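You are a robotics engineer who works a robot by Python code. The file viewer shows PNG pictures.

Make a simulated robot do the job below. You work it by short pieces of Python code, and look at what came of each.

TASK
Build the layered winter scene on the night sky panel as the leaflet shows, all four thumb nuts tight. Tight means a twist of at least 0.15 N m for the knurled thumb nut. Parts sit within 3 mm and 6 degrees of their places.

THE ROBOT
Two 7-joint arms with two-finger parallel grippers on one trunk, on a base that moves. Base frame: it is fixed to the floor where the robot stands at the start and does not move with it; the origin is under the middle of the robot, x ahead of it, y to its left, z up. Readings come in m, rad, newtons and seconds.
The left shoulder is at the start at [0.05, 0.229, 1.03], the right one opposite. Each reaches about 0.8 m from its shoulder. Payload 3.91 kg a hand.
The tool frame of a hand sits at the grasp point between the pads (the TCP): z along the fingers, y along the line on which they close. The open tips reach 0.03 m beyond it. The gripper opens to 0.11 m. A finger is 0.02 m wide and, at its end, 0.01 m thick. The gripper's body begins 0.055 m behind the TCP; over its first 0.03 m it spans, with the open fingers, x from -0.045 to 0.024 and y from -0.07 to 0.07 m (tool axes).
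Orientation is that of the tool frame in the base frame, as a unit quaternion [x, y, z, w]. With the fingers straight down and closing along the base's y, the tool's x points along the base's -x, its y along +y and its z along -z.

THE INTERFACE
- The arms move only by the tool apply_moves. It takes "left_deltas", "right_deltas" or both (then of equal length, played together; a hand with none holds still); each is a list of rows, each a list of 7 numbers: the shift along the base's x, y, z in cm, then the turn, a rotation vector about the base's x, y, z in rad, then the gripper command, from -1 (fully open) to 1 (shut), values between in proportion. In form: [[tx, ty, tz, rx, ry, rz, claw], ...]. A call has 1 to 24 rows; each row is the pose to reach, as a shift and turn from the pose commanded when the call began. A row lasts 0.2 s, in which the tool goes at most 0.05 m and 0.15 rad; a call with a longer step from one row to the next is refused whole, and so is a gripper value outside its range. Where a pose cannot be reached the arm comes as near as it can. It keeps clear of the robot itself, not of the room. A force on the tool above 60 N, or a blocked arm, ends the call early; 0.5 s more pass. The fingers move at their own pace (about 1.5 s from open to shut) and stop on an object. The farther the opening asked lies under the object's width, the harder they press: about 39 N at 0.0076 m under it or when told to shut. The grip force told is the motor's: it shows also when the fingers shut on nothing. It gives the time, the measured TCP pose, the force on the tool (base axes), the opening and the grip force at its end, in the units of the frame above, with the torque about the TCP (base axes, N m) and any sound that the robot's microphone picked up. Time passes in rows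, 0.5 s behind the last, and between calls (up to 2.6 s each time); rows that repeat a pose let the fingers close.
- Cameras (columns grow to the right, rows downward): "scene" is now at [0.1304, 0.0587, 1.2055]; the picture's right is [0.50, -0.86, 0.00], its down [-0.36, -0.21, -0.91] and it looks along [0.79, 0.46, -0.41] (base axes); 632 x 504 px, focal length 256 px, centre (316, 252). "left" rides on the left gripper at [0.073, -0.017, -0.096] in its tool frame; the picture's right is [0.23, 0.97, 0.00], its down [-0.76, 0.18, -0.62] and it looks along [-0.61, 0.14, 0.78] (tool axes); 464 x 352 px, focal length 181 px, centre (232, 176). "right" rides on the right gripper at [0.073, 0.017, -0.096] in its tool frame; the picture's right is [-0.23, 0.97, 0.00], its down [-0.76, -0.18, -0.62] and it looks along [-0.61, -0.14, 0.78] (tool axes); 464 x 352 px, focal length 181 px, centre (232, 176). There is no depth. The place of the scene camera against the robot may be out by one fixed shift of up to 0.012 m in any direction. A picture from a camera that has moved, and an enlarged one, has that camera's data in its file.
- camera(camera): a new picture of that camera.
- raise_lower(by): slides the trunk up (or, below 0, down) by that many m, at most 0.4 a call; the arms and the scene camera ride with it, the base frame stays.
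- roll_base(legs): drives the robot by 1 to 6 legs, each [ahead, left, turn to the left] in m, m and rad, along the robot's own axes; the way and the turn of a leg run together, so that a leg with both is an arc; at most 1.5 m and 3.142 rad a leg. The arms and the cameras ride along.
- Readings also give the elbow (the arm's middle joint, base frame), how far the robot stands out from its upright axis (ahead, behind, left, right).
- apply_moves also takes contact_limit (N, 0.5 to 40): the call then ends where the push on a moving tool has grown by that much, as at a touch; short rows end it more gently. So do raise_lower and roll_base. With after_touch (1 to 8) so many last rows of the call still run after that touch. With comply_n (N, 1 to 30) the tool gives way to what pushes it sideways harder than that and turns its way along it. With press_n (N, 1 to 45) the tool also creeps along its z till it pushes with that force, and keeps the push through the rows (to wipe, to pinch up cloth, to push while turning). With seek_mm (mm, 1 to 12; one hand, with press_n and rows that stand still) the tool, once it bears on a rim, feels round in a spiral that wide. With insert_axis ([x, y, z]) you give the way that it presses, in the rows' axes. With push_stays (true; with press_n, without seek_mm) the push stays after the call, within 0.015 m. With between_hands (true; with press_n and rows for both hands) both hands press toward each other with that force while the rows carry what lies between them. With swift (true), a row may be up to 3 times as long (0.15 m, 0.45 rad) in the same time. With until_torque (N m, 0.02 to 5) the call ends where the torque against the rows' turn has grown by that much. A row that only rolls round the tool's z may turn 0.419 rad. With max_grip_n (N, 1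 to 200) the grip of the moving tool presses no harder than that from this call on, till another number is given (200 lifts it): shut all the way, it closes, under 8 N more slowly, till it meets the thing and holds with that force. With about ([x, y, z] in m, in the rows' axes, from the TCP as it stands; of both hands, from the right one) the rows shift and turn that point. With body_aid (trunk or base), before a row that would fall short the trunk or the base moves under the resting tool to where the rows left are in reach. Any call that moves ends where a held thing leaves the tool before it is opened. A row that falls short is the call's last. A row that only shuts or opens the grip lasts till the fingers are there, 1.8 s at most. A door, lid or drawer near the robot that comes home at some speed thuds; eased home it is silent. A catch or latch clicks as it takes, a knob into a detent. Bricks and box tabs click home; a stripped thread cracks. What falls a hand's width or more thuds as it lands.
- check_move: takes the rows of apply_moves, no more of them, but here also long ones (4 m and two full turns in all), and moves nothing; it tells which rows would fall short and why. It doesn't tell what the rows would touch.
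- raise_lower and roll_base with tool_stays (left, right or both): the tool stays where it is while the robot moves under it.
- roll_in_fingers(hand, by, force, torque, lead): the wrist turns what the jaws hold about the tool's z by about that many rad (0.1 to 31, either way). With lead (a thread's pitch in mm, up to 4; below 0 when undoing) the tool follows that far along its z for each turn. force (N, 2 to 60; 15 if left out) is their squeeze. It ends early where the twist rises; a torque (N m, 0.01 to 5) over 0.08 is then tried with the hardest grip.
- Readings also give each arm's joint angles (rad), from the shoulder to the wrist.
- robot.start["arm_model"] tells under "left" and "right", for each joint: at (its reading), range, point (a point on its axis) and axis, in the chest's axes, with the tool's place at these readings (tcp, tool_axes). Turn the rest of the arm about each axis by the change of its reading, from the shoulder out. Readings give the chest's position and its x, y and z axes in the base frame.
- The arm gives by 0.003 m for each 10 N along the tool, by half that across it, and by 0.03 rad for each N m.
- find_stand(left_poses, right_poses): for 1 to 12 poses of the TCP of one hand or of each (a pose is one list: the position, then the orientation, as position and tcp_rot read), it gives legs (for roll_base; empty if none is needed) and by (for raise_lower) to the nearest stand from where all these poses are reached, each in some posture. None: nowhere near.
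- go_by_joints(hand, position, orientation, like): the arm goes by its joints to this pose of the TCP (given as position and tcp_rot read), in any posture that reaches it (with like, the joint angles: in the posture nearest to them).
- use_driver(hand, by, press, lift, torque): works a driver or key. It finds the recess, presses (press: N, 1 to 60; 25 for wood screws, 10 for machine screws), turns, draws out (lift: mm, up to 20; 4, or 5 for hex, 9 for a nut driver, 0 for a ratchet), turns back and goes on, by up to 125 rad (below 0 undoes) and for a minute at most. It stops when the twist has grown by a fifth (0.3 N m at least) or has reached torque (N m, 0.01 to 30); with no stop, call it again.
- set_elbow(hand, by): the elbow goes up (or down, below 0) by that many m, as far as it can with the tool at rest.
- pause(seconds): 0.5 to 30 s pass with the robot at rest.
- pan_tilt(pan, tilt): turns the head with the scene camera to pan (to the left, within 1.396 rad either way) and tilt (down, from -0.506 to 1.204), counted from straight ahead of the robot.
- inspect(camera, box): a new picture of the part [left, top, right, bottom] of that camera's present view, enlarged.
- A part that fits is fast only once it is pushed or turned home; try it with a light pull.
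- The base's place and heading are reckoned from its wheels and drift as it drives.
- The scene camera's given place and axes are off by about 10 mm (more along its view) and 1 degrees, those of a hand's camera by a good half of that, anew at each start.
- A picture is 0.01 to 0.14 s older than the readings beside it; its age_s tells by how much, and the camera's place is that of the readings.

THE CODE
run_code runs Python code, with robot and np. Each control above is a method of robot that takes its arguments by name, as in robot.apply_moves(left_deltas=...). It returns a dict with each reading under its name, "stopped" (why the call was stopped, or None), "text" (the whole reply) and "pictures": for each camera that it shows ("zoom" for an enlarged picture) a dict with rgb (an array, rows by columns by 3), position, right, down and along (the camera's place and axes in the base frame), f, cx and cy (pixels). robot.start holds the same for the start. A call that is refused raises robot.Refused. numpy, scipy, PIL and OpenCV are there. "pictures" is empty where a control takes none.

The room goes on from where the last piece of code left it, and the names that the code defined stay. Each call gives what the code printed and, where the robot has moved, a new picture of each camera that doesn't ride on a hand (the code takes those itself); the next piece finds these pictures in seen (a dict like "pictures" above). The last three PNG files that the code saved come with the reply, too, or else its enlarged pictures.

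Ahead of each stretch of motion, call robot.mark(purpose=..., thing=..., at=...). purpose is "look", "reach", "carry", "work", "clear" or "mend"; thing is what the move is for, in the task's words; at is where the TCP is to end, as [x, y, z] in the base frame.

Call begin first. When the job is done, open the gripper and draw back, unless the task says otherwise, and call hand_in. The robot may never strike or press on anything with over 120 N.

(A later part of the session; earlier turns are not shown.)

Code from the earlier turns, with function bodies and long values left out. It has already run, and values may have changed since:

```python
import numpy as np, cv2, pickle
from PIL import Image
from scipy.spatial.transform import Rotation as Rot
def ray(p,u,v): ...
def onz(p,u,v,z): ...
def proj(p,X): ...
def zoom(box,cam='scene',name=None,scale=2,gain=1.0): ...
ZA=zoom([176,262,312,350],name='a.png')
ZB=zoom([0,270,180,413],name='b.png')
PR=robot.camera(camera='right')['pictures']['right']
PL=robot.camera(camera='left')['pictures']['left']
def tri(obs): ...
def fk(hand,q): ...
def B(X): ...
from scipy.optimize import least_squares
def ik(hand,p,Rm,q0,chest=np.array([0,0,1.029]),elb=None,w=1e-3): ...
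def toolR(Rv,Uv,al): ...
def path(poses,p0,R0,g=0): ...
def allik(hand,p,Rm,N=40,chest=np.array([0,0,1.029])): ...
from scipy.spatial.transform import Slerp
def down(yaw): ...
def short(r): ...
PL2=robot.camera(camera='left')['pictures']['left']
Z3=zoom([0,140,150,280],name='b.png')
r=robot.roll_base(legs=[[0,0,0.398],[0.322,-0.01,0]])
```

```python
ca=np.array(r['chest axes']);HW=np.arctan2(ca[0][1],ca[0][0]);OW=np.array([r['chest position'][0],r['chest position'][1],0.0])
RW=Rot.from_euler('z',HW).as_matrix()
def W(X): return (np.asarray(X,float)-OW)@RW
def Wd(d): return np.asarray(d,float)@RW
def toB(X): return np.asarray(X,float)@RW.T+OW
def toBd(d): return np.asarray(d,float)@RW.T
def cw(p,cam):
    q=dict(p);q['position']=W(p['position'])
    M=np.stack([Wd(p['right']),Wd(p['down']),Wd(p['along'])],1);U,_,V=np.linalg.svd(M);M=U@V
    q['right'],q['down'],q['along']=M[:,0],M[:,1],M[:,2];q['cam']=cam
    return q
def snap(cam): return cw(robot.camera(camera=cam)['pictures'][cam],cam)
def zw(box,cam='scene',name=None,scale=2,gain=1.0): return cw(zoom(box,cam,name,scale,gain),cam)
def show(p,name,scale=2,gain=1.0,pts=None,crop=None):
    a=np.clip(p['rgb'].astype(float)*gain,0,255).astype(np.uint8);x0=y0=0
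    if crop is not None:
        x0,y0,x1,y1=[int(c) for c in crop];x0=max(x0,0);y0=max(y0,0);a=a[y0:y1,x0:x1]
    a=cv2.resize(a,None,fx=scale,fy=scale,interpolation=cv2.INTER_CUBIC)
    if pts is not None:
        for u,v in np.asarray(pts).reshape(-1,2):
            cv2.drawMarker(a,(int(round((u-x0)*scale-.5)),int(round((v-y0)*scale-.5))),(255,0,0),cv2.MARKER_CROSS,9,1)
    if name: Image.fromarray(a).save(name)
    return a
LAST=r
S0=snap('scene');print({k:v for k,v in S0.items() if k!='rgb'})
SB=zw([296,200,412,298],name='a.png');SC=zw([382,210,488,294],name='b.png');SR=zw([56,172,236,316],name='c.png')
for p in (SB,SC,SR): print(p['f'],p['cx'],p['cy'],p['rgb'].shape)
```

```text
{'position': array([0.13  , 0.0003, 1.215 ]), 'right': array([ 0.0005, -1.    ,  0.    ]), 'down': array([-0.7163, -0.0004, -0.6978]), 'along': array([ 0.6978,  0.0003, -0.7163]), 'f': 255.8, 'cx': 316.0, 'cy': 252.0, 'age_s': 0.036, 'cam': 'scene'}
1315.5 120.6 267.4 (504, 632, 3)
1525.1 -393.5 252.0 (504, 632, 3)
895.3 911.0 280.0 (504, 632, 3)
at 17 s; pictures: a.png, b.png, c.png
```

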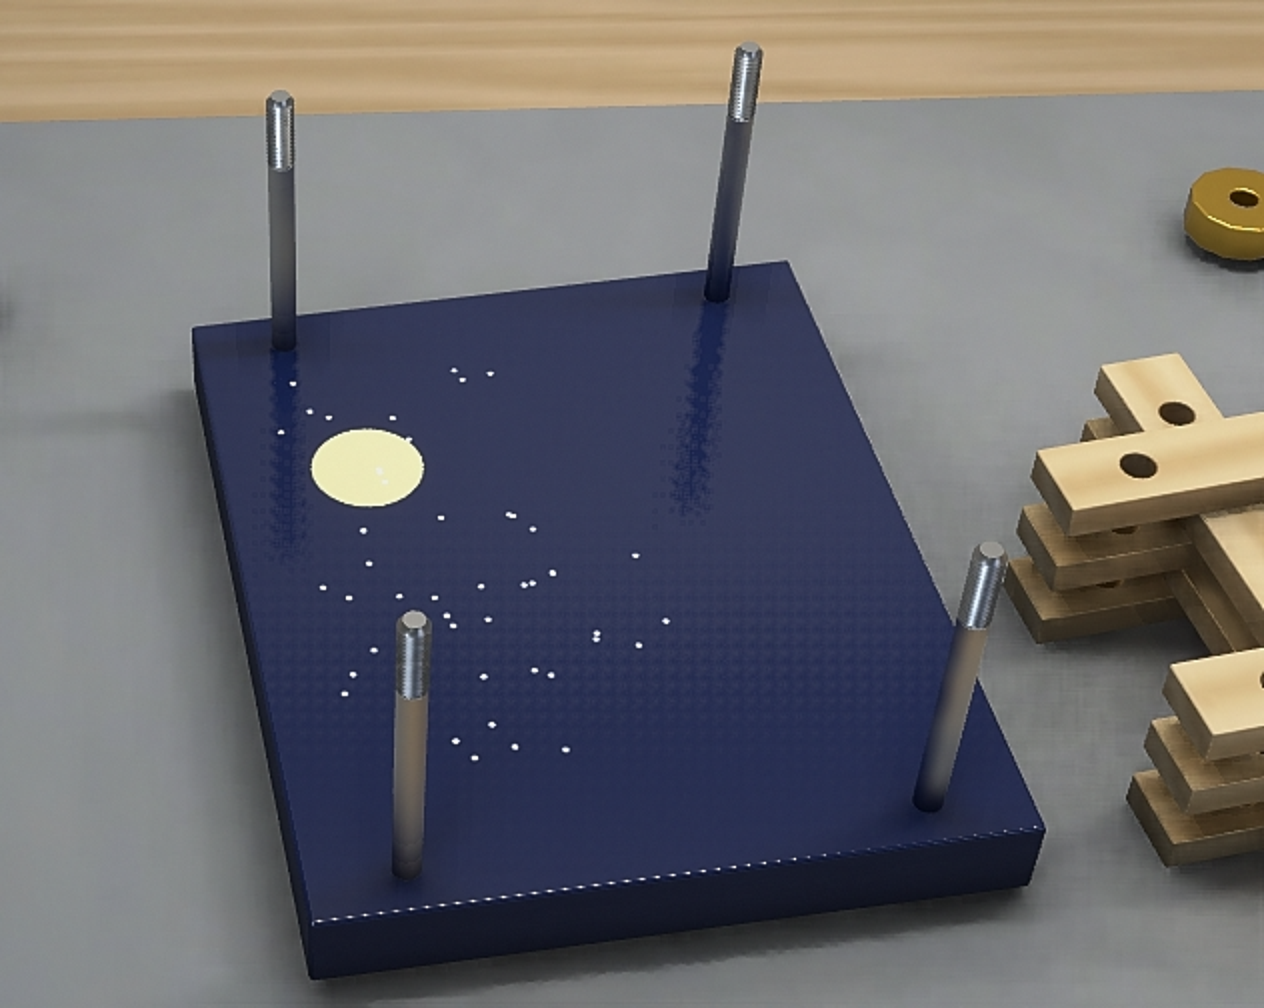

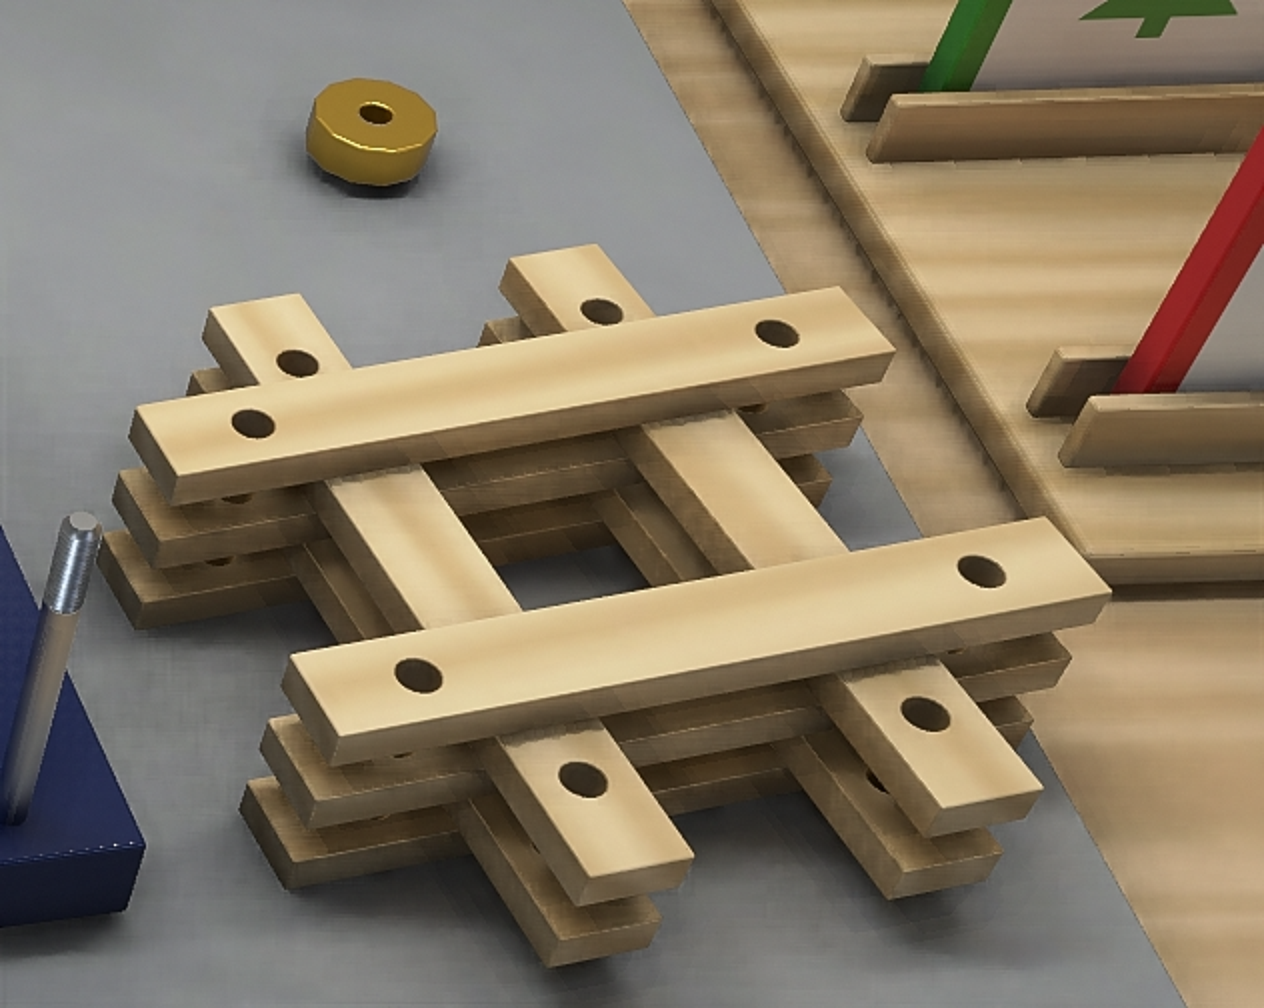

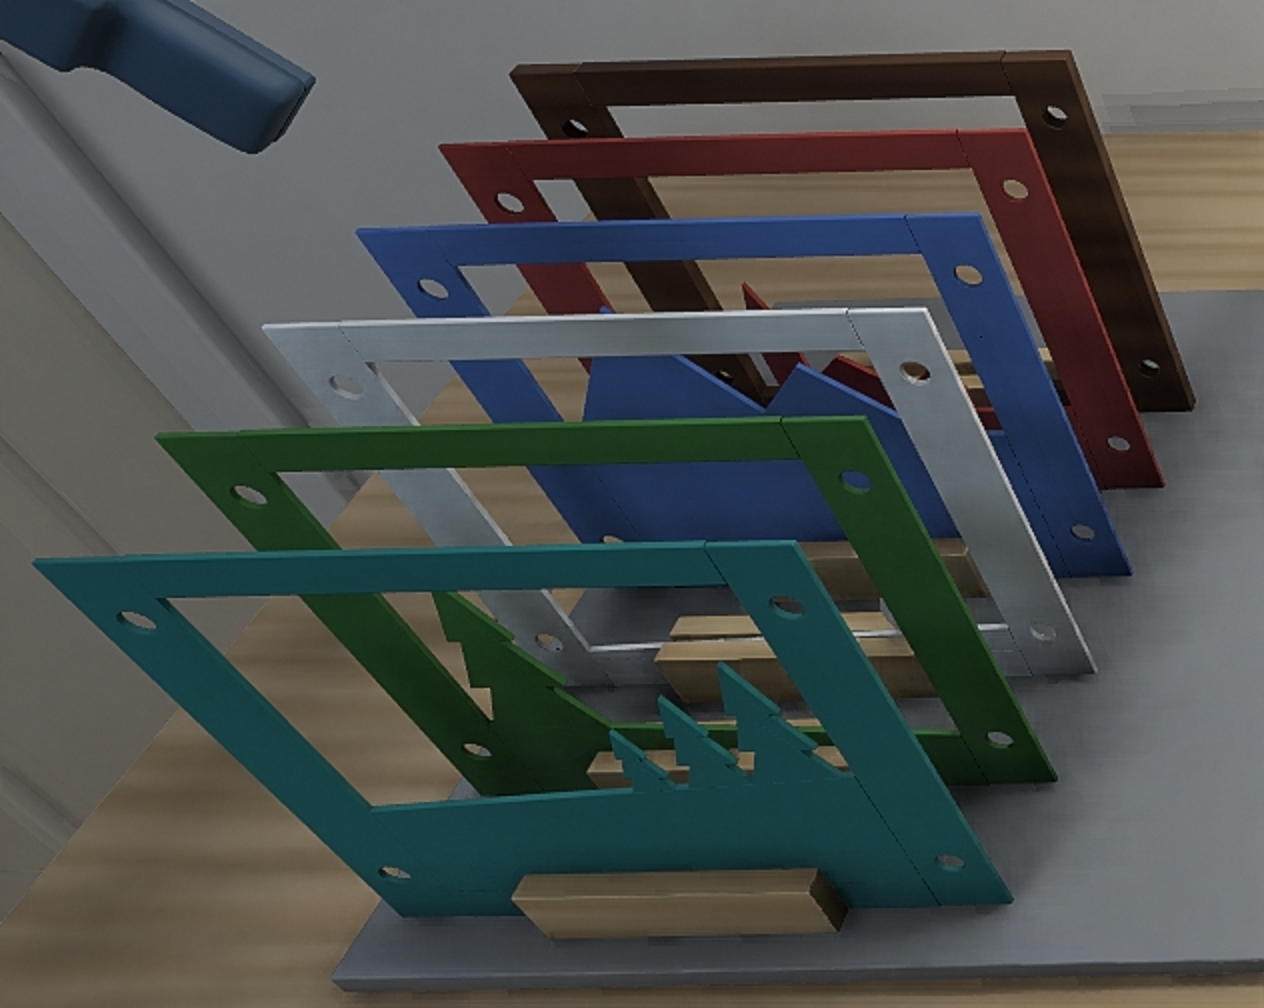

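```python
L0=snap('left');R0=snap('right')
show(L0,'a.png',3);show(R0,'b.png',3)
for p in (L0,R0): print({k:v for k,v in p.items() if k!='rgb'})
```

```text
{'position': array([0.5193, 0.3374, 1.1807]), 'right': array([-0.9741, -0.1722,  0.1468]), 'down': array([-0.176 ,  0.9843, -0.0131]), 'along': array([-0.1423, -0.0386, -0.9891]), 'f': 180.7, 'cx': 232.0, 'cy': 176.0, 'age_s': 0.02, 'cam': 'left'}
{'position': array([0.3463, 0.0182, 1.2827]), 'right': array([0.226 , 0.9741, 0.0009]), 'down': array([ 0.7611, -0.1772,  0.6239]), 'along': array([ 0.6079, -0.1403, -0.7815]), 'f': 180.7, 'cx': 232.0, 'cy': 176.0, 'age_s': 0.036, 'cam': 'right'}
at 17 s; pictures: a.png, b.png
```

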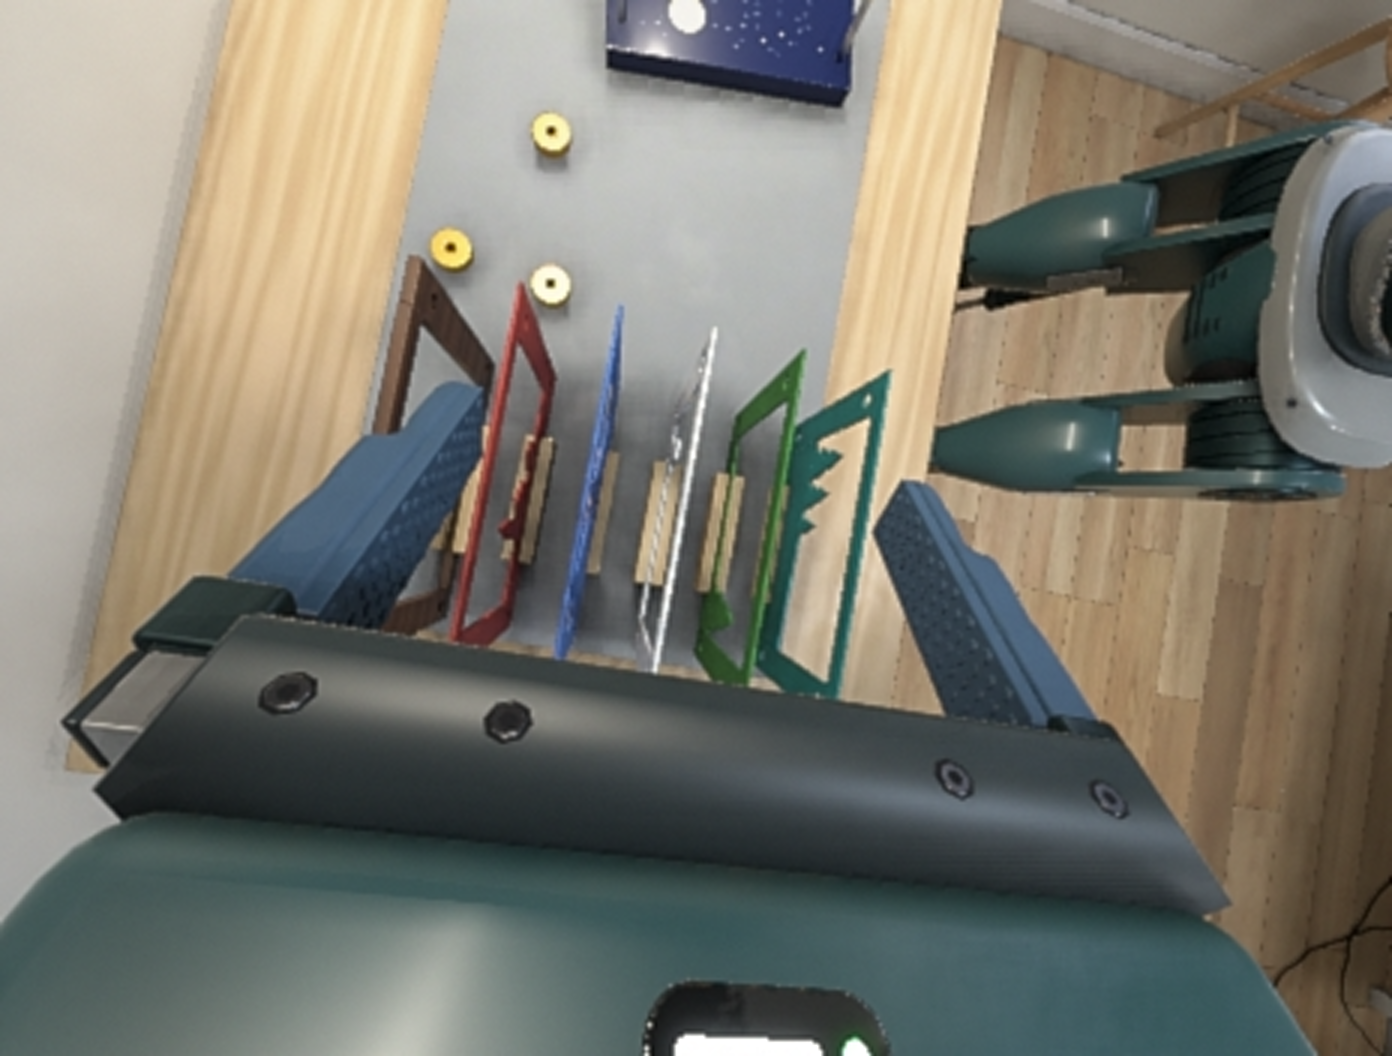

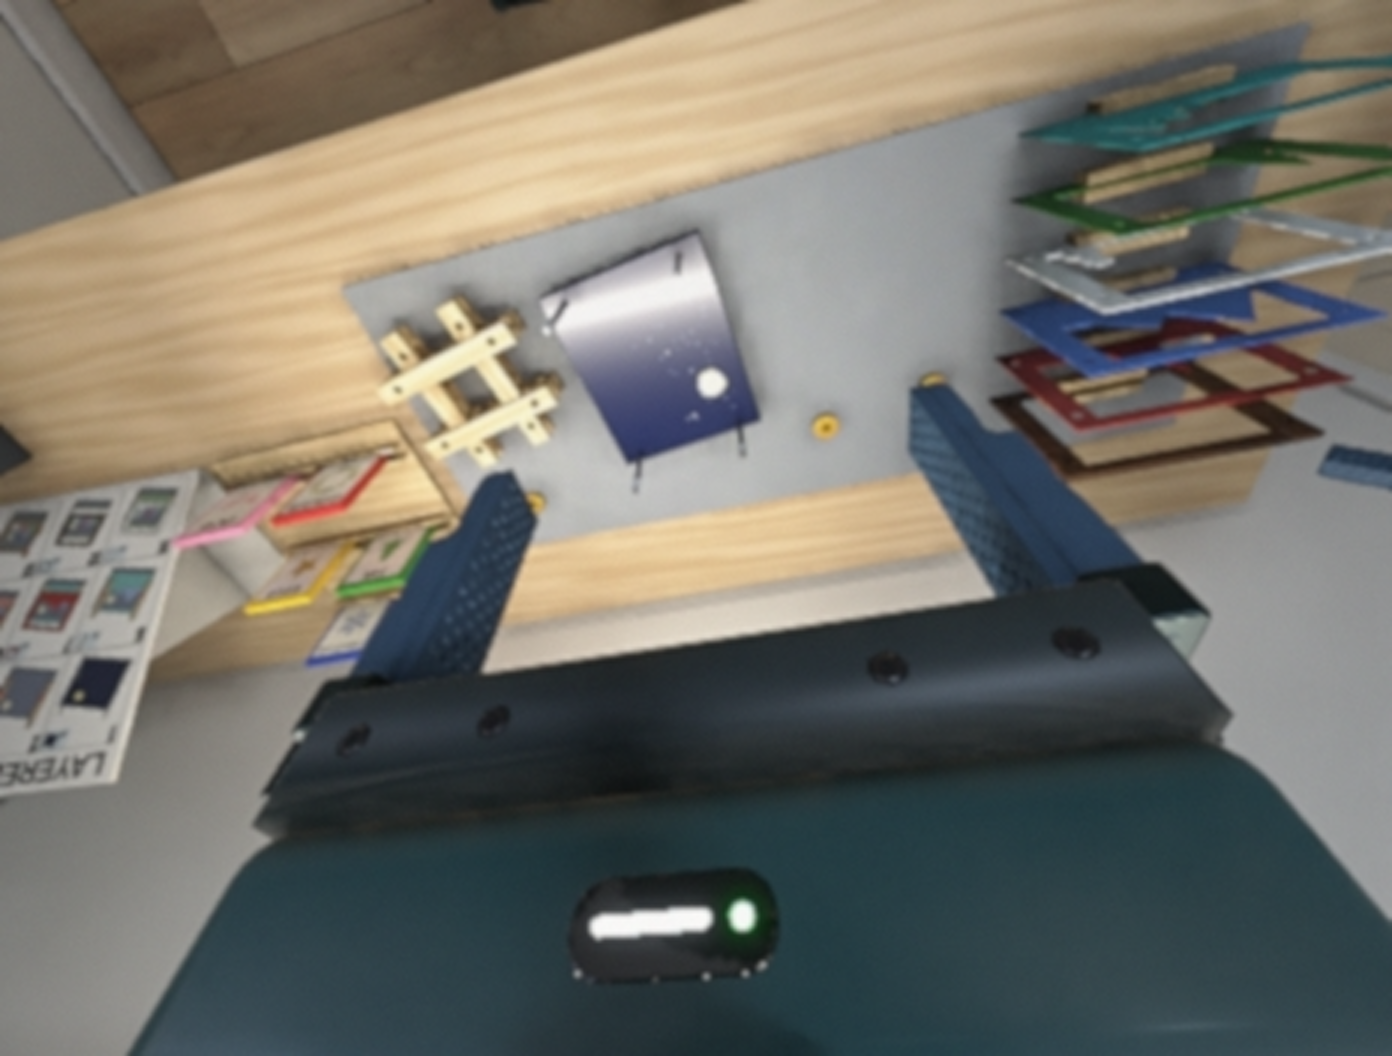

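```python
DIM={'scene':(632,504),'left':(464,352),'right':(464,352)}
def zc(cam,u,v,k=6,name=None,scale=2,gain=1.0):
    Wp,Hp=DIM[cam];w=int(np.ceil(Wp/k));h=int(np.ceil(Hp/k))
    x0=int(np.clip(round(u-w/2),0,Wp-w));y0=int(np.clip(round(v-h/2),0,Hp-h))
    return zw([x0,y0,x0+w,y0+h],cam,name,scale,gain)
def tile(ims,name,cols=2):
    h=max(i.shape[0] for i in ims);w=max(i.shape[1] for i in ims);rows=(len(ims)+cols-1)//cols
    T=np.zeros((h*rows,w*cols,3),np.uint8)
    for k,i in enumerate(ims): T[(k//cols)*h:(k//cols)*h+i.shape[0],(k%cols)*w:(k%cols)*w+i.shape[1]]=i
    Image.fromarray(T).save(name)
Ra=zc('right',217,122,k=4);Rb=zc('right',150,125,k=5);Rc=zc('right',395,95,k=2.7);Rd=zc('right',280,135,k=6)
La=zc('left',242,25,k=4.5);Lb=zc('left',175,72,k=4.5);Lc=zc('left',255,130,k=4);Ld=zc('left',180,160,k=3)
tile([show(p,None,1.5) for p in (Ra,Rb,Rc,Rd)],'a.png');tile([show(p,None,1.5) for p in (La,Lb,Lc,Ld)],'b.png')
SN=zc('scene',268,226,k=6,name='c.png')
```

```text
at 17 s; pictures: a.png, b.png, c.png
```

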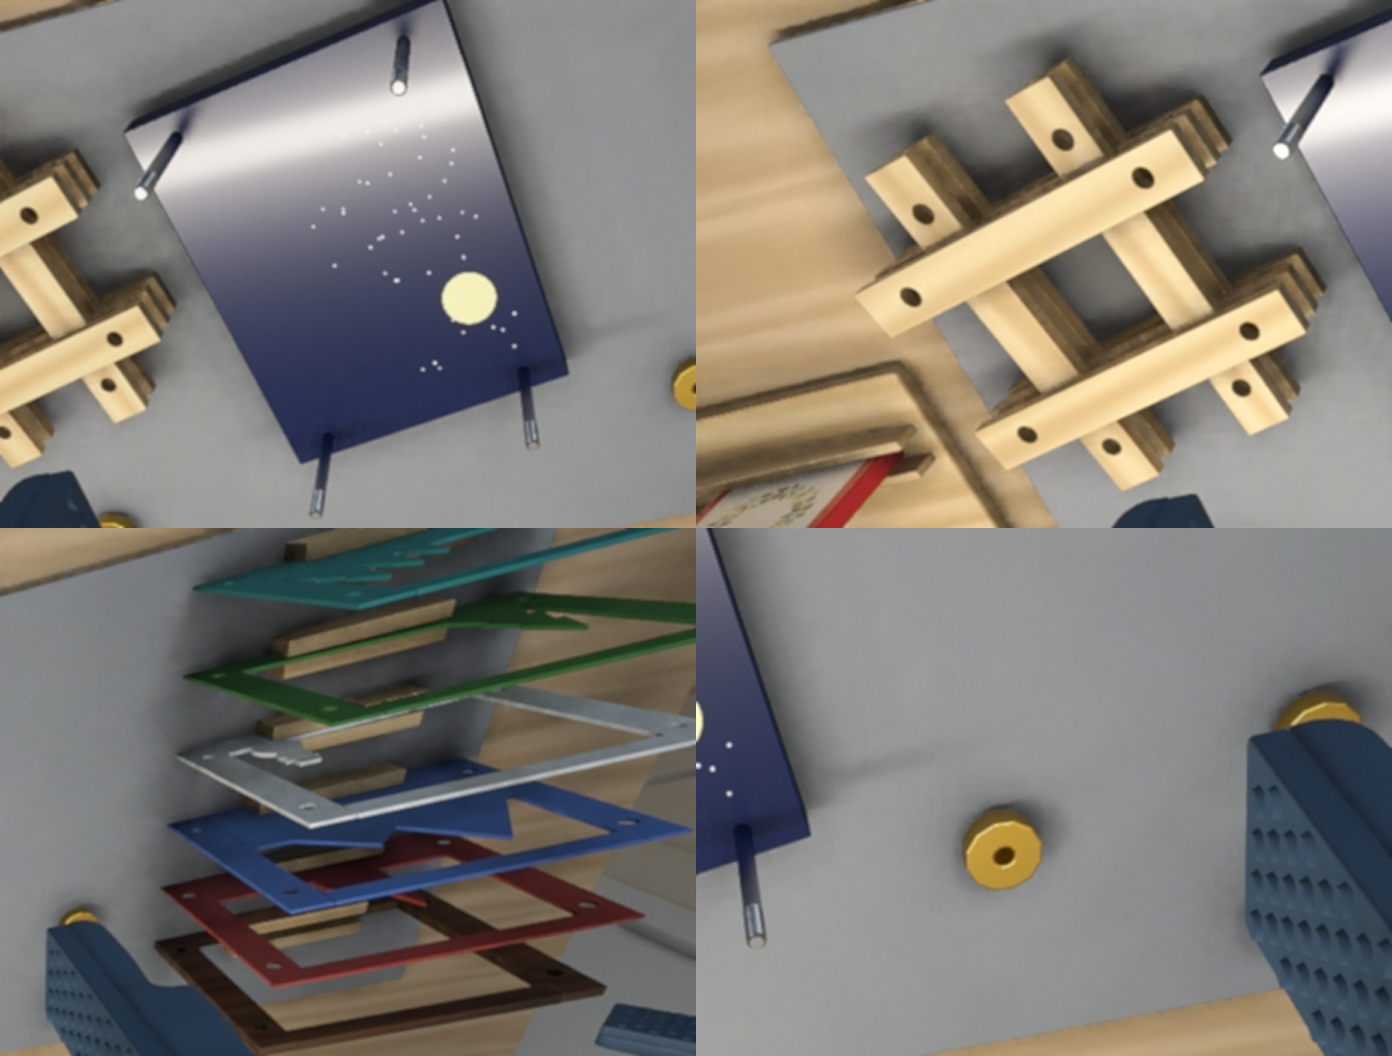

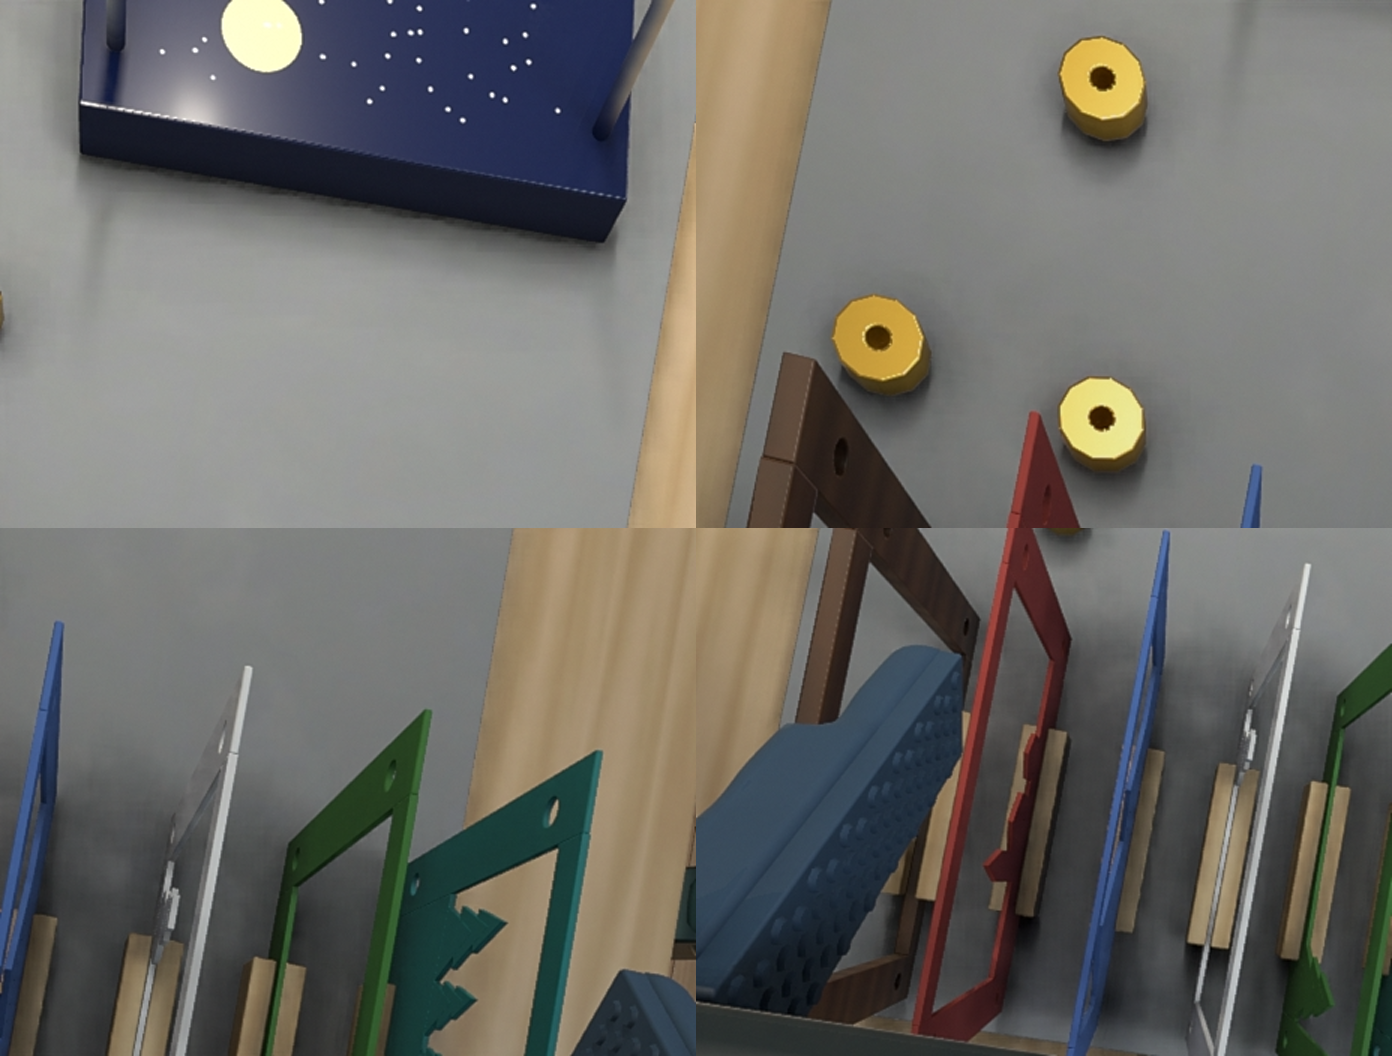

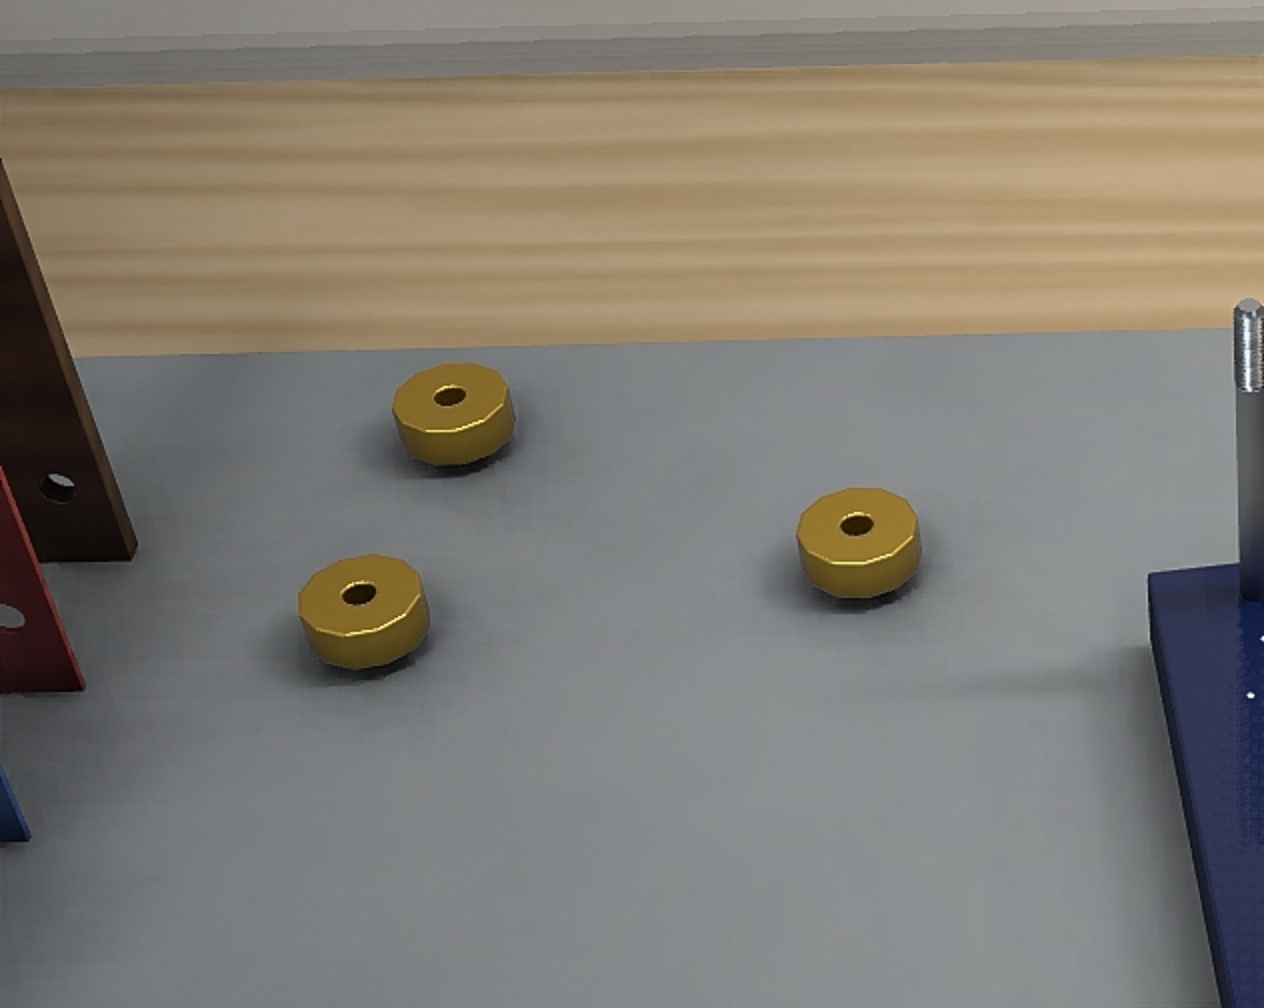

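```python
from scipy import ndimage as ndi
CAL={c:np.zeros(6) for c in DIM}
def cal(p,c=None):
    c=CAL[p['cam']] if c is None else c
    M=np.stack([p['right'],p['down'],p['along']],1)
    q=dict(p);q['position']=p['position']+M@c[:3];M2=M@Rot.from_rotvec(c[3:]).as_matrix()
    q['right'],q['down'],q['along']=M2[:,0],M2[:,1],M2[:,2];return q
def pj(p,X): return proj(cal(p),X)
def oz(p,u,v,z): return onz(cal(p),u,v,z)
def blob(p,u,v,rad,dark=True,frac=0.5,ret=False):
    g=p['rgb'].astype(float).mean(2)
    if dark: g=-g
    R_=int(np.ceil(rad*1.7))+2;x0=int(round(u))-R_;y0=int(round(v))-R_
    if x0<0 or y0<0 or x0+2*R_+1>g.shape[1] or y0+2*R_+1>g.shape[0]: return None
    a=g[y0:y0+2*R_+1,x0:x0+2*R_+1];K=4
    a=cv2.resize(a,None,fx=K,fy=K,interpolation=cv2.INTER_CUBIC)
    yy,xx=np.mgrid[:a.shape[0],:a.shape[1]];X=x0+(xx+.5)/K;Y=y0+(yy+.5)/K;d=np.hypot(X-u,Y-v)
    bg=np.median(a[(d>rad*1.25)&(d<rad*1.7)]);pk=np.percentile(a[d<rad*0.9],85)
    m=a>bg+frac*(pk-bg);lab,nl=ndi.label(m)
    ids=lab[(d<rad*0.9)&m]
    if len(ids)==0: return None
    m=ndi.binary_fill_holes(lab==np.bincount(ids).argmax())
    if ret: return np.array([X[m].mean(),Y[m].mean()]),m.sum()/K/K,pk-bg,d[m].max()
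    return np.array([X[m].mean(),Y[m].mean()])
OBS=[]
def meta(p): return {k:v for k,v in p.items() if k!='rgb'}
def add(p,name,u,v,s=0.7): OBS.append((meta(p),name,float(u),float(v),s))
def addb(p,name,u,v,rad,dark=True,s=0.5):
    b=blob(p,u,v,rad,dark)
    if b is None or np.hypot(b[0]-u,b[1]-v)>rad: print('miss',name,b,u,v);return
    add(p,name,*b,s)
# scene
for nm,u,v in [('tNL',414,620),('tNR',990,550),('tFL',280.5,96),('tFR',749.5,48.5)]: add(SB,nm,u/2,v/2)
add(SC,'tNR',82/2,520/2);add(SN,'tFL',1249/2,304/2)
addb(SB,'moon',368/2,467/2,28,False)
for nm,u,v in [('cNL',313,921),('cNR',1045,827),('cFL',192,328),('cFR',788,261)]: add(SB,nm,u/2,v/2,1.0)
for nm,u,v in [('h5FL',253,423),('h5FR',776,333),('h5NL',419,675),('h5NR',982,571),('h4LF',297,362),('h4RF',601,311),('h4LN',583,779),('h4RN',926,714)]: addb(SC,nm,u/2,v/2,11)
addb(SC,'n4',376/2,112/2,7);addb(SN,'n1',857/2,524/2,7);addb(SN,'n2',359/2,593/2,7);addb(SN,'n3',450/2,396/2,7)
for nm,u,v in [('pteal',795,541),('pgreen',865,417),('pwhite',925,309),('pblue',978,213),('pred',1026,129)]: add(SR,nm,u/2,v/2,1.2)
for nm,u,v in [('qwhite',263,326),('qblue',357,230),('qred',439,146)]: add(SR,nm,u/2,v/2,1.2)
# right
for nm,u,v in [('tNL',399,88),('tNR',141,193),('tFL',532,444),('tFR',317,512)]: add(Ra,nm,u/1.5,v/1.5)
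add(Rb,'tNR',(1281-696)/1.5,151/1.5);add(Rd,'tFL',(757-696)/1.5,(941-528)/1.5)
addb(Ra,'moon',469/1.5,297/1.5,19,False)
for nm,u,v in [('cNR',125,131),('cFL',569,374),('cFR',301,464)]: add(Ra,nm,u/1.5,v/1.5,1.2)
for nm,u,v in [('h5FL',1249,331),('h5FR',1027,434),('h5NL',1143,177),('h5NR',911,297),('h4LF',1241,388),('h4RF',1111,446),('h4LN',1063,139),('h4RN',923,214)]: addb(Rb,nm,(u-696)/1.5,v/1.5,7)
addb(Rd,'n1',(1003-696)/1.5,(856-528)/1.5,7)
for nm,u,v in [('pteal',360,608),('pgreen',336,725),('pwhite',312,826),('pblue',293,912),('pred',274,986),('qblue',690,829),('qred',644,914)]: add(Rc,nm,u/1.5,(v-528)/1.5,1.5)
# left
addb(Lb,'n1',(1102-696)/1.5,78/1.5,8);addb(Lb,'n2',(1102-696)/1.5,418/1.5,8);addb(Lb,'n3',(878-696)/1.5,337/1.5,8)
add(La,'cFL',80/1.5,101/1.5,1.0);add(La,'cNL',627/1.5,198/1.5,1.0)
add(Lb,'pred',(1035-696)/1.5,412/1.5,1.2);add(Lb,'pblue',(1257-696)/1.5,465/1.5,1.2)
for nm,u,v in [('pblue',60,622),('pwhite',249,667),('pgreen',429,710),('pteal',600,752)]: add(Lc,nm,u/1.5,(v-528)/1.5,1.2)
LM={}
def group(nm):
    if nm[0]=='t' and len(nm)==3: return 'ztip'
    if nm=='moon' or nm[0]=='s' and nm[1:].isdigit() or (nm[0]=='c' and len(nm)==3): return 'zbase'
    if nm[0]=='h' and nm[1].isdigit(): return 'zh'+nm[1]
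    if nm[0]=='n' and len(nm)==2: return 'znut'
    if nm[0] in 'pq' and nm[1:] in('teal','green','white','blue','red'): return 'zpan'
    return None
POSE={}
def pkey(p): return (p['cam'],)+tuple(np.round(p['position'],4))+tuple(np.round(p['along'],3))
def BA(verbose=True,sp=0.00015,sr=0.0005):
    names=sorted({o[1] for o in OBS});cnt={n:len({pkey(o[0]) for o in OBS if o[1]==n}) for n in names}
    for n in names:
        if n not in LM:
            ob=[(cal(o[0]),o[2],o[3]) for o in OBS if o[1]==n]
            LM[n]=tri(ob)[0] if cnt[n]>1 and len({o[0]['cam'] for o in ob})>1 else onz(*ob[0],0.81)
    gs=sorted({group(n) for n in names if group(n)});cams=list(DIM);keys=sorted({pkey(o[0]) for o in OBS})
    ni=np.array([names.index(o[1]) for o in OBS]);ci=np.array([cams.index(o[0]['cam']) for o in OBS]);ki=np.array([keys.index(pkey(o[0])) for o in OBS])
    Ms=np.array([np.stack([o[0]['right'],o[0]['down'],o[0]['along']],1) for o in OBS]);Ps=np.array([o[0]['position'] for o in OBS])
    F=np.array([o[0]['f'] for o in OBS]);UV=np.array([[o[2]-o[0]['cx'],o[3]-o[0]['cy']] for o in OBS]);S=np.array([o[4] for o in OBS])
    gi=[(i,gs.index(group(n))) for i,n in enumerate(names) if group(n)];ga=np.array(gi)
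    N=len(names);pri=np.array([[.012,.012,.015,.015,.015,.015],[.004,.004,.006,.008,.008,.008],[.004,.004,.006,.008,.008,.008]])
    x0=np.concatenate([np.concatenate([CAL[c] for c in cams]),np.concatenate([LM[n] for n in names]),[np.mean([LM[n][2] for n in names if group(n)==g]) for g in gs],np.zeros(6*len(keys))])
    def f(x,raw=False):
        C=x[:18].reshape(3,6);X=x[18:18+3*N].reshape(N,3);Z=x[18+3*N:18+3*N+len(gs)];K=x[18+3*N+len(gs):].reshape(-1,6)
        c=C[ci]+K[ki];d=np.einsum('nij,ni->nj',Ms,X[ni]-Ps)-c[:,:3];d=Rot.from_rotvec(-c[:,3:]).apply(d)
        e=F[:,None]*d[:,:2]/d[:,2:]-UV
        if raw: return e
        e=e/S[:,None];e=np.sign(e)*np.sqrt(2*4*(np.sqrt(1+e**2/4)-1))
        return np.concatenate([e.ravel(),(C/pri).ravel(),(X[ga[:,0],2]-Z[ga[:,1]])/0.0001,(K/np.array([sp]*3+[sr]*3)).ravel()])
    s=least_squares(f,x0,x_scale=1e-3,method='lm');x=s.x
    cov=np.linalg.inv(s.jac.T@s.jac);sd=np.sqrt(np.diag(cov))
    for i,c in enumerate(cams): CAL[c]=x[6*i:6*i+6].copy()
    for i,n in enumerate(names): LM[n]=x[18+3*i:21+3*i].copy()
    for i,g in enumerate(gs): ZZ[g]=x[18+3*N+i]
    K=x[18+3*N+len(gs):].reshape(-1,6)
    for i,k in enumerate(keys): POSE[k]=K[i]
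    e=f(x,True)
    if verbose:
        for i,c in enumerate(cams): print(c,CAL[c]*1000,'sd',(sd[6*i:6*i+6]*1000).round(1))
        print({g:round(float(z),4) for g,z in ZZ.items()},'rms',np.sqrt((e**2).mean()).round(2),'n',len(OBS))
        print('bad',[(o[0]['cam'],o[1],e[i].round(1).tolist()) for i,o in enumerate(OBS) if np.abs(e[i]).max()>3*o[4]])
        for i,n in enumerate(names):
            if n[0]=='t' : print(n,LM[n],(sd[18+3*i:21+3*i]*1000).round(1))
ZZ={}
BA()
for n in sorted(LM): print(n,LM[n])
D=lambda a,b: round(float(np.linalg.norm(LM[a]-LM[b])),4)
print(D('tNL','tNR'),D('tFL','tFR'),D('tNL','tFL'),D('tNR','tFR'),D('tNL','tFR'),D('tNR','tFL'),D('h5FL','h5FR'),D('h5NL','h5NR'),D('h4LF','h4LN'),D('cNL','cNR'),D('cNL','cFL'),D('pblue','qblue'))
```

```text
scene [ -7.3872  -3.3079  -1.0689   6.0418 -11.285   20.1734] sd [3.9 4.5 4.9 2.4 4.5 4. ]
left [-2.7544 -2.4081  2.2456 -0.235   0.0799 -7.113 ] sd [3.5 3.6 3.9 3.9 4.4 5.3]
right [ 0.3692 -1.9576 -6.5387  3.3096 -3.0334 -3.3039] sd [3.6 3.1 4.  4.1 4.1 4.5]
{'zbase': 0.8252, 'zh4': 0.8374, 'zh5': 0.8454, 'znut': 0.8179, 'zpan': 0.9455, 'ztip': 0.8944} rms 0.34 n 68
bad []
tFL [0.5781 0.0042 0.8944] [4.2 3.9 6.2]
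tFR [ 0.5908 -0.0943  0.8944] [4.5 5.1 6.2]
tNL [ 0.4302 -0.0158  0.8944] [3.4 4.  6.2]
tNR [ 0.4439 -0.1147  0.8944] [3.6 5.2 6.2]
cFL [0.586  0.0247 0.8252]
cFR [ 0.6048 -0.1133  0.8252]
cNL [0.4194 0.0016 0.8252]
cNR [ 0.4377 -0.1359  0.8252]
h4LF [ 0.5374 -0.1833  0.8374]
h4LN [ 0.4395 -0.2035  0.8374]
h4RF [ 0.5496 -0.2422  0.8374]
h4RN [ 0.4517 -0.2624  0.8374]
h5FL [ 0.5136 -0.1677  0.8454]
h5FR [ 0.5341 -0.2658  0.8454]
h5NL [ 0.4549 -0.1798  0.8454]
h5NR [ 0.4753 -0.278   0.8454]
moon [ 0.5386 -0.0132  0.8252]
n1 [0.6108 0.0846 0.8179]
n2 [0.5926 0.1829 0.8179]
n3 [0.6567 0.1756 0.8179]
n4 [ 0.6333 -0.2283  0.8179]
pblue [0.5378 0.2386 0.9455]
pgreen [0.4542 0.2383 0.9455]
pred [0.5796 0.2387 0.9455]
pteal [0.4126 0.2382 0.9455]
pwhite [0.496  0.2385 0.9455]
qblue [0.5362 0.4062 0.9455]
qred [0.5775 0.4063 0.9455]
qwhite [0.4947 0.4066 0.9455]
tFL [0.5781 0.0042 0.8944]
tFR [ 0.5908 -0.0943  0.8944]
tNL [ 0.4302 -0.0158  0.8944]
tNR [ 0.4439 -0.1147  0.8944]
0.0999 0.0993 0.1492 0.1484 0.1787 0.1793 0.1003 0.1003 0.1 0.1388 0.1682 0.1676
at 17 s; pictures: none, as the robot has not moved
```

```python
def meas(h,r=None):
    r=LAST if r is None else r
    return W(r[h+'_position']),RW.T@Rot.from_quat(r[h+'_tcp_rot']).as_matrix()
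CMD={h:list(meas(h))+[-1.0] for h in('left','right')}
def gv(o): return float(np.clip(1-2*o/0.11,-1,1))
def plan(h,wps,v=0.035,w=0.11,g0=None,ease=True,nmin=2,hold=0):
    """wps: list of (p,R,g); smooth path through them, corners rounded; returns absolute rows"""
    P=[CMD[h][0]]+[np.array(x[0],float) for x in wps];Rs=[CMD[h][1]]+[x[1] for x in wps];G=[CMD[h][2] if g0 is None else g0]+[x[2] for x in wps]
    L=[max(np.linalg.norm(P[i+1]-P[i])/v,Rot.from_matrix(Rs[i+1]@Rs[i].T).magnitude()/w,1e-3) for i in range(len(wps))]
    T=np.concatenate([[0],np.cumsum(L)]);tot=T[-1];sl=Slerp(T,Rot.from_matrix(Rs));P=np.array(P)
    n=max(nmin,int(np.ceil(tot+(2 if ease else 0))))
    vel=np.ones(n)
    if ease:
        vel=np.minimum(1,np.minimum((np.arange(n)+1)/3,(n-np.arange(n))/3))
    s=np.cumsum(vel);s=s/s[-1]*tot;s[-1]=tot;rows=[]
    for t in s:
        p=np.array([np.interp(t,T,P[:,k]) for k in range(3)])
        i=min(np.searchsorted(T,t-1e-9),len(T)-1)
        rows.append((p,sl(min(t,tot)).as_matrix(),G[max(i,1)]))
    return rows+[rows[-1]]*hold
def deltas(h,rows):
    p0,R0,_=CMD[h]
    return [[*(toBd(p-p0)*100).tolist(),*toBd(Rot.from_matrix(Rm@R0.T).as_rotvec()).tolist(),float(g)] for p,Rm,g in rows]
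def status(r,hs):
    for h in hs:
        p,Rm=meas(h,r)
        print(h,'p',p,'err mm',((p-CMD[h][0])*1000).round(1),'rot mrad',(Rot.from_matrix(Rm@CMD[h][1].T).as_rotvec()*1000).round(1),'F',Wd(r[h+'_contact_force']).round(1),'T',Wd(r[h+'_wrist_torque']).round(2),'open',r[h+'_opening'],r[h+'_finger_force'],'elbow',W(r[h+'_elbow']).round(3),'q',np.round(r[h+'_joint angles'],2))
    print('t',r['time_s'],'chest',W(r['chest position']),'stopped',r['stopped'])
    base=('time_s','left_','right_','trunk travel','robot x','stands out','chest ','head pan')
    for ln in r['text'].split('\n'):
        if not ln.startswith(base): print('  |',ln)
def run(left=None,right=None,quiet=False,**kw):
    global LAST
    R_={h:list(x) for h,x in(('left',left),('right',right)) if x}
    n=max(len(x) for x in R_.values())
    for h in R_: R_[h]+=[R_[h][-1]]*(n-len(R_[h]))
    for i in range(0,n,24):
        r=robot.apply_moves(**{h+'_deltas':deltas(h,R_[h][i:i+24]) for h in R_},**kw);LAST=r
        for h in R_:
            x=R_[h][i:i+24][-1]
            CMD[h]=[x[0].copy(),x[1].copy(),x[2]] if not r['stopped'] else list(meas(h,r))+[x[2]]
        if r['stopped']: break
    if not quiet or r['stopped']: status(r,R_)
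    return r
def chk(h,rows):
    idx=np.unique(np.linspace(0,len(rows)-1,min(24,len(rows))).round().astype(int))
    return robot.check_move(**{h+'_deltas':deltas(h,[rows[i] for i in idx])})['text']
def mark(purpose,thing,p): robot.mark(purpose=purpose,thing=thing,at=[round(float(x),4) for x in toB(p)])
for h,p in (('left',L0),('right',R0)):
    tp,tR=meas(h);print(h,tp,tR.T@(p['position']-tp),tR.T@np.stack([p['right'],p['down'],p['along']],1))
def axis_of(a,b):
    d=LM[a]-LM[b];return (LM[a]+LM[b])/2,np.arctan2(d[1],d[0])
c,yaw=axis_of('h5FL','h5FR');print(c,np.degrees(yaw))
rows=plan('right',[(c+[0,0,0.13],down(yaw),gv(0.04))]);print(len(rows),chk('right',rows))
```

```text
left [0.5011 0.3308 1.0594] [ 0.0732 -0.0181 -0.0969] [[ 0.2256 -0.7602 -0.6093]
 [ 0.9742  0.1752  0.1421]
 [-0.0013 -0.6257  0.7801]]
right [0.418  0.0004 1.1854] [ 0.0715  0.0178 -0.0974] [[-0.2272 -0.7621 -0.6062]
 [ 0.9738 -0.1784 -0.1408]
 [-0.0009 -0.6223  0.7827]]
[ 0.5239 -0.2167  0.8454] 101.77414470143391
15 every row is in reach
at 17 s; pictures: scene
```

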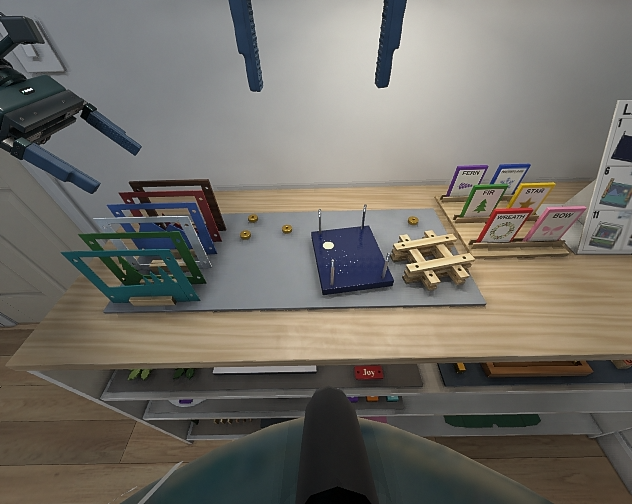

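```python
mark('reach','spacer (step 2, first)',c+[0,0,0.024])
rows=plan('right',[(c+[0,0,0.11],down(yaw),gv(0.04))])
pm,Rm_,gm=rows[len(rows)//2]
r=run(right=plan('right',[(pm,Rm_,gm)]))
def camtcp(h,p):
    M=np.stack([p['right'],p['down'],p['along']],1);Rt=M@MOUNT[h][1].T
    return p['position']-Rt@MOUNT[h][0],Rt
def mk(s):
    al_=np.array([-0.6077,0.1408*s,0.7816]);al_/=np.linalg.norm(al_);ri=np.array([0.2257*s,0.9742,0]);ri/=np.linalg.norm(ri)
    return np.array([0.0725,-0.0168*s,-0.0962]),np.stack([ri,np.cross(al_,ri),al_],1)
MOUNT={'left':mk(1),'right':mk(-1)}
R1=snap('right');tp,tR=meas('right');print(tR.T@(R1['position']-tp),camtcp('right',R1)[0]-CMD['right'][0])
def auto(cam,base,names,k=6):
    """zoom on each group of landmarks, return zoom pictures"""
    out=[];todo=[n for n in names];Wp,Hp=DIM[cam]
    uv={n:pj(base,LM[n]) for n in names};todo=[n for n in names if 4<uv[n][0]<Wp-4 and 4<uv[n][1]<Hp-4]
    while todo:
        n0=todo[0];grp=[n0]
        for n in todo[1:]:
            b=np.array([uv[m] for m in grp+[n]])
            if np.ptp(b[:,0])<Wp/k*0.72 and np.ptp(b[:,1])<Hp/k*0.65: grp.append(n)
        b=np.array([uv[m] for m in grp]);cc=(b.min(0)+b.max(0))/2
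        out.append((zc(cam,cc[0],cc[1],k),grp));todo=[n for n in todo if n not in grp]
    return out
show(R1,'a.png',3,pts=[pj(R1,LM[n]) for n in LM])
```

```text
right p [ 0.4729 -0.1163  1.0616] err mm [-2.1  0.2  0. ] rot mrad [1.6 2.5 1.5] F [ 0.2  0.4 -0.8] T [ 0.02  0.   -0.01] open 0.0399 0.1 elbow [ 0.3   -0.361  1.212] q [ 2.07  0.5  -1.73  1.52 -1.14  1.67 -1.4 ]
t 19.0 chest [ 0.0015 -0.0002  1.0812] stopped None
  | right joints allow a turn about the tool's z of: [4.712, -1.571]
  | stops so far: 1
[ 0.0727  0.0163 -0.0963] [-0.0025 -0.      0.0001]
at 19 s; pictures: scene, a.png
```

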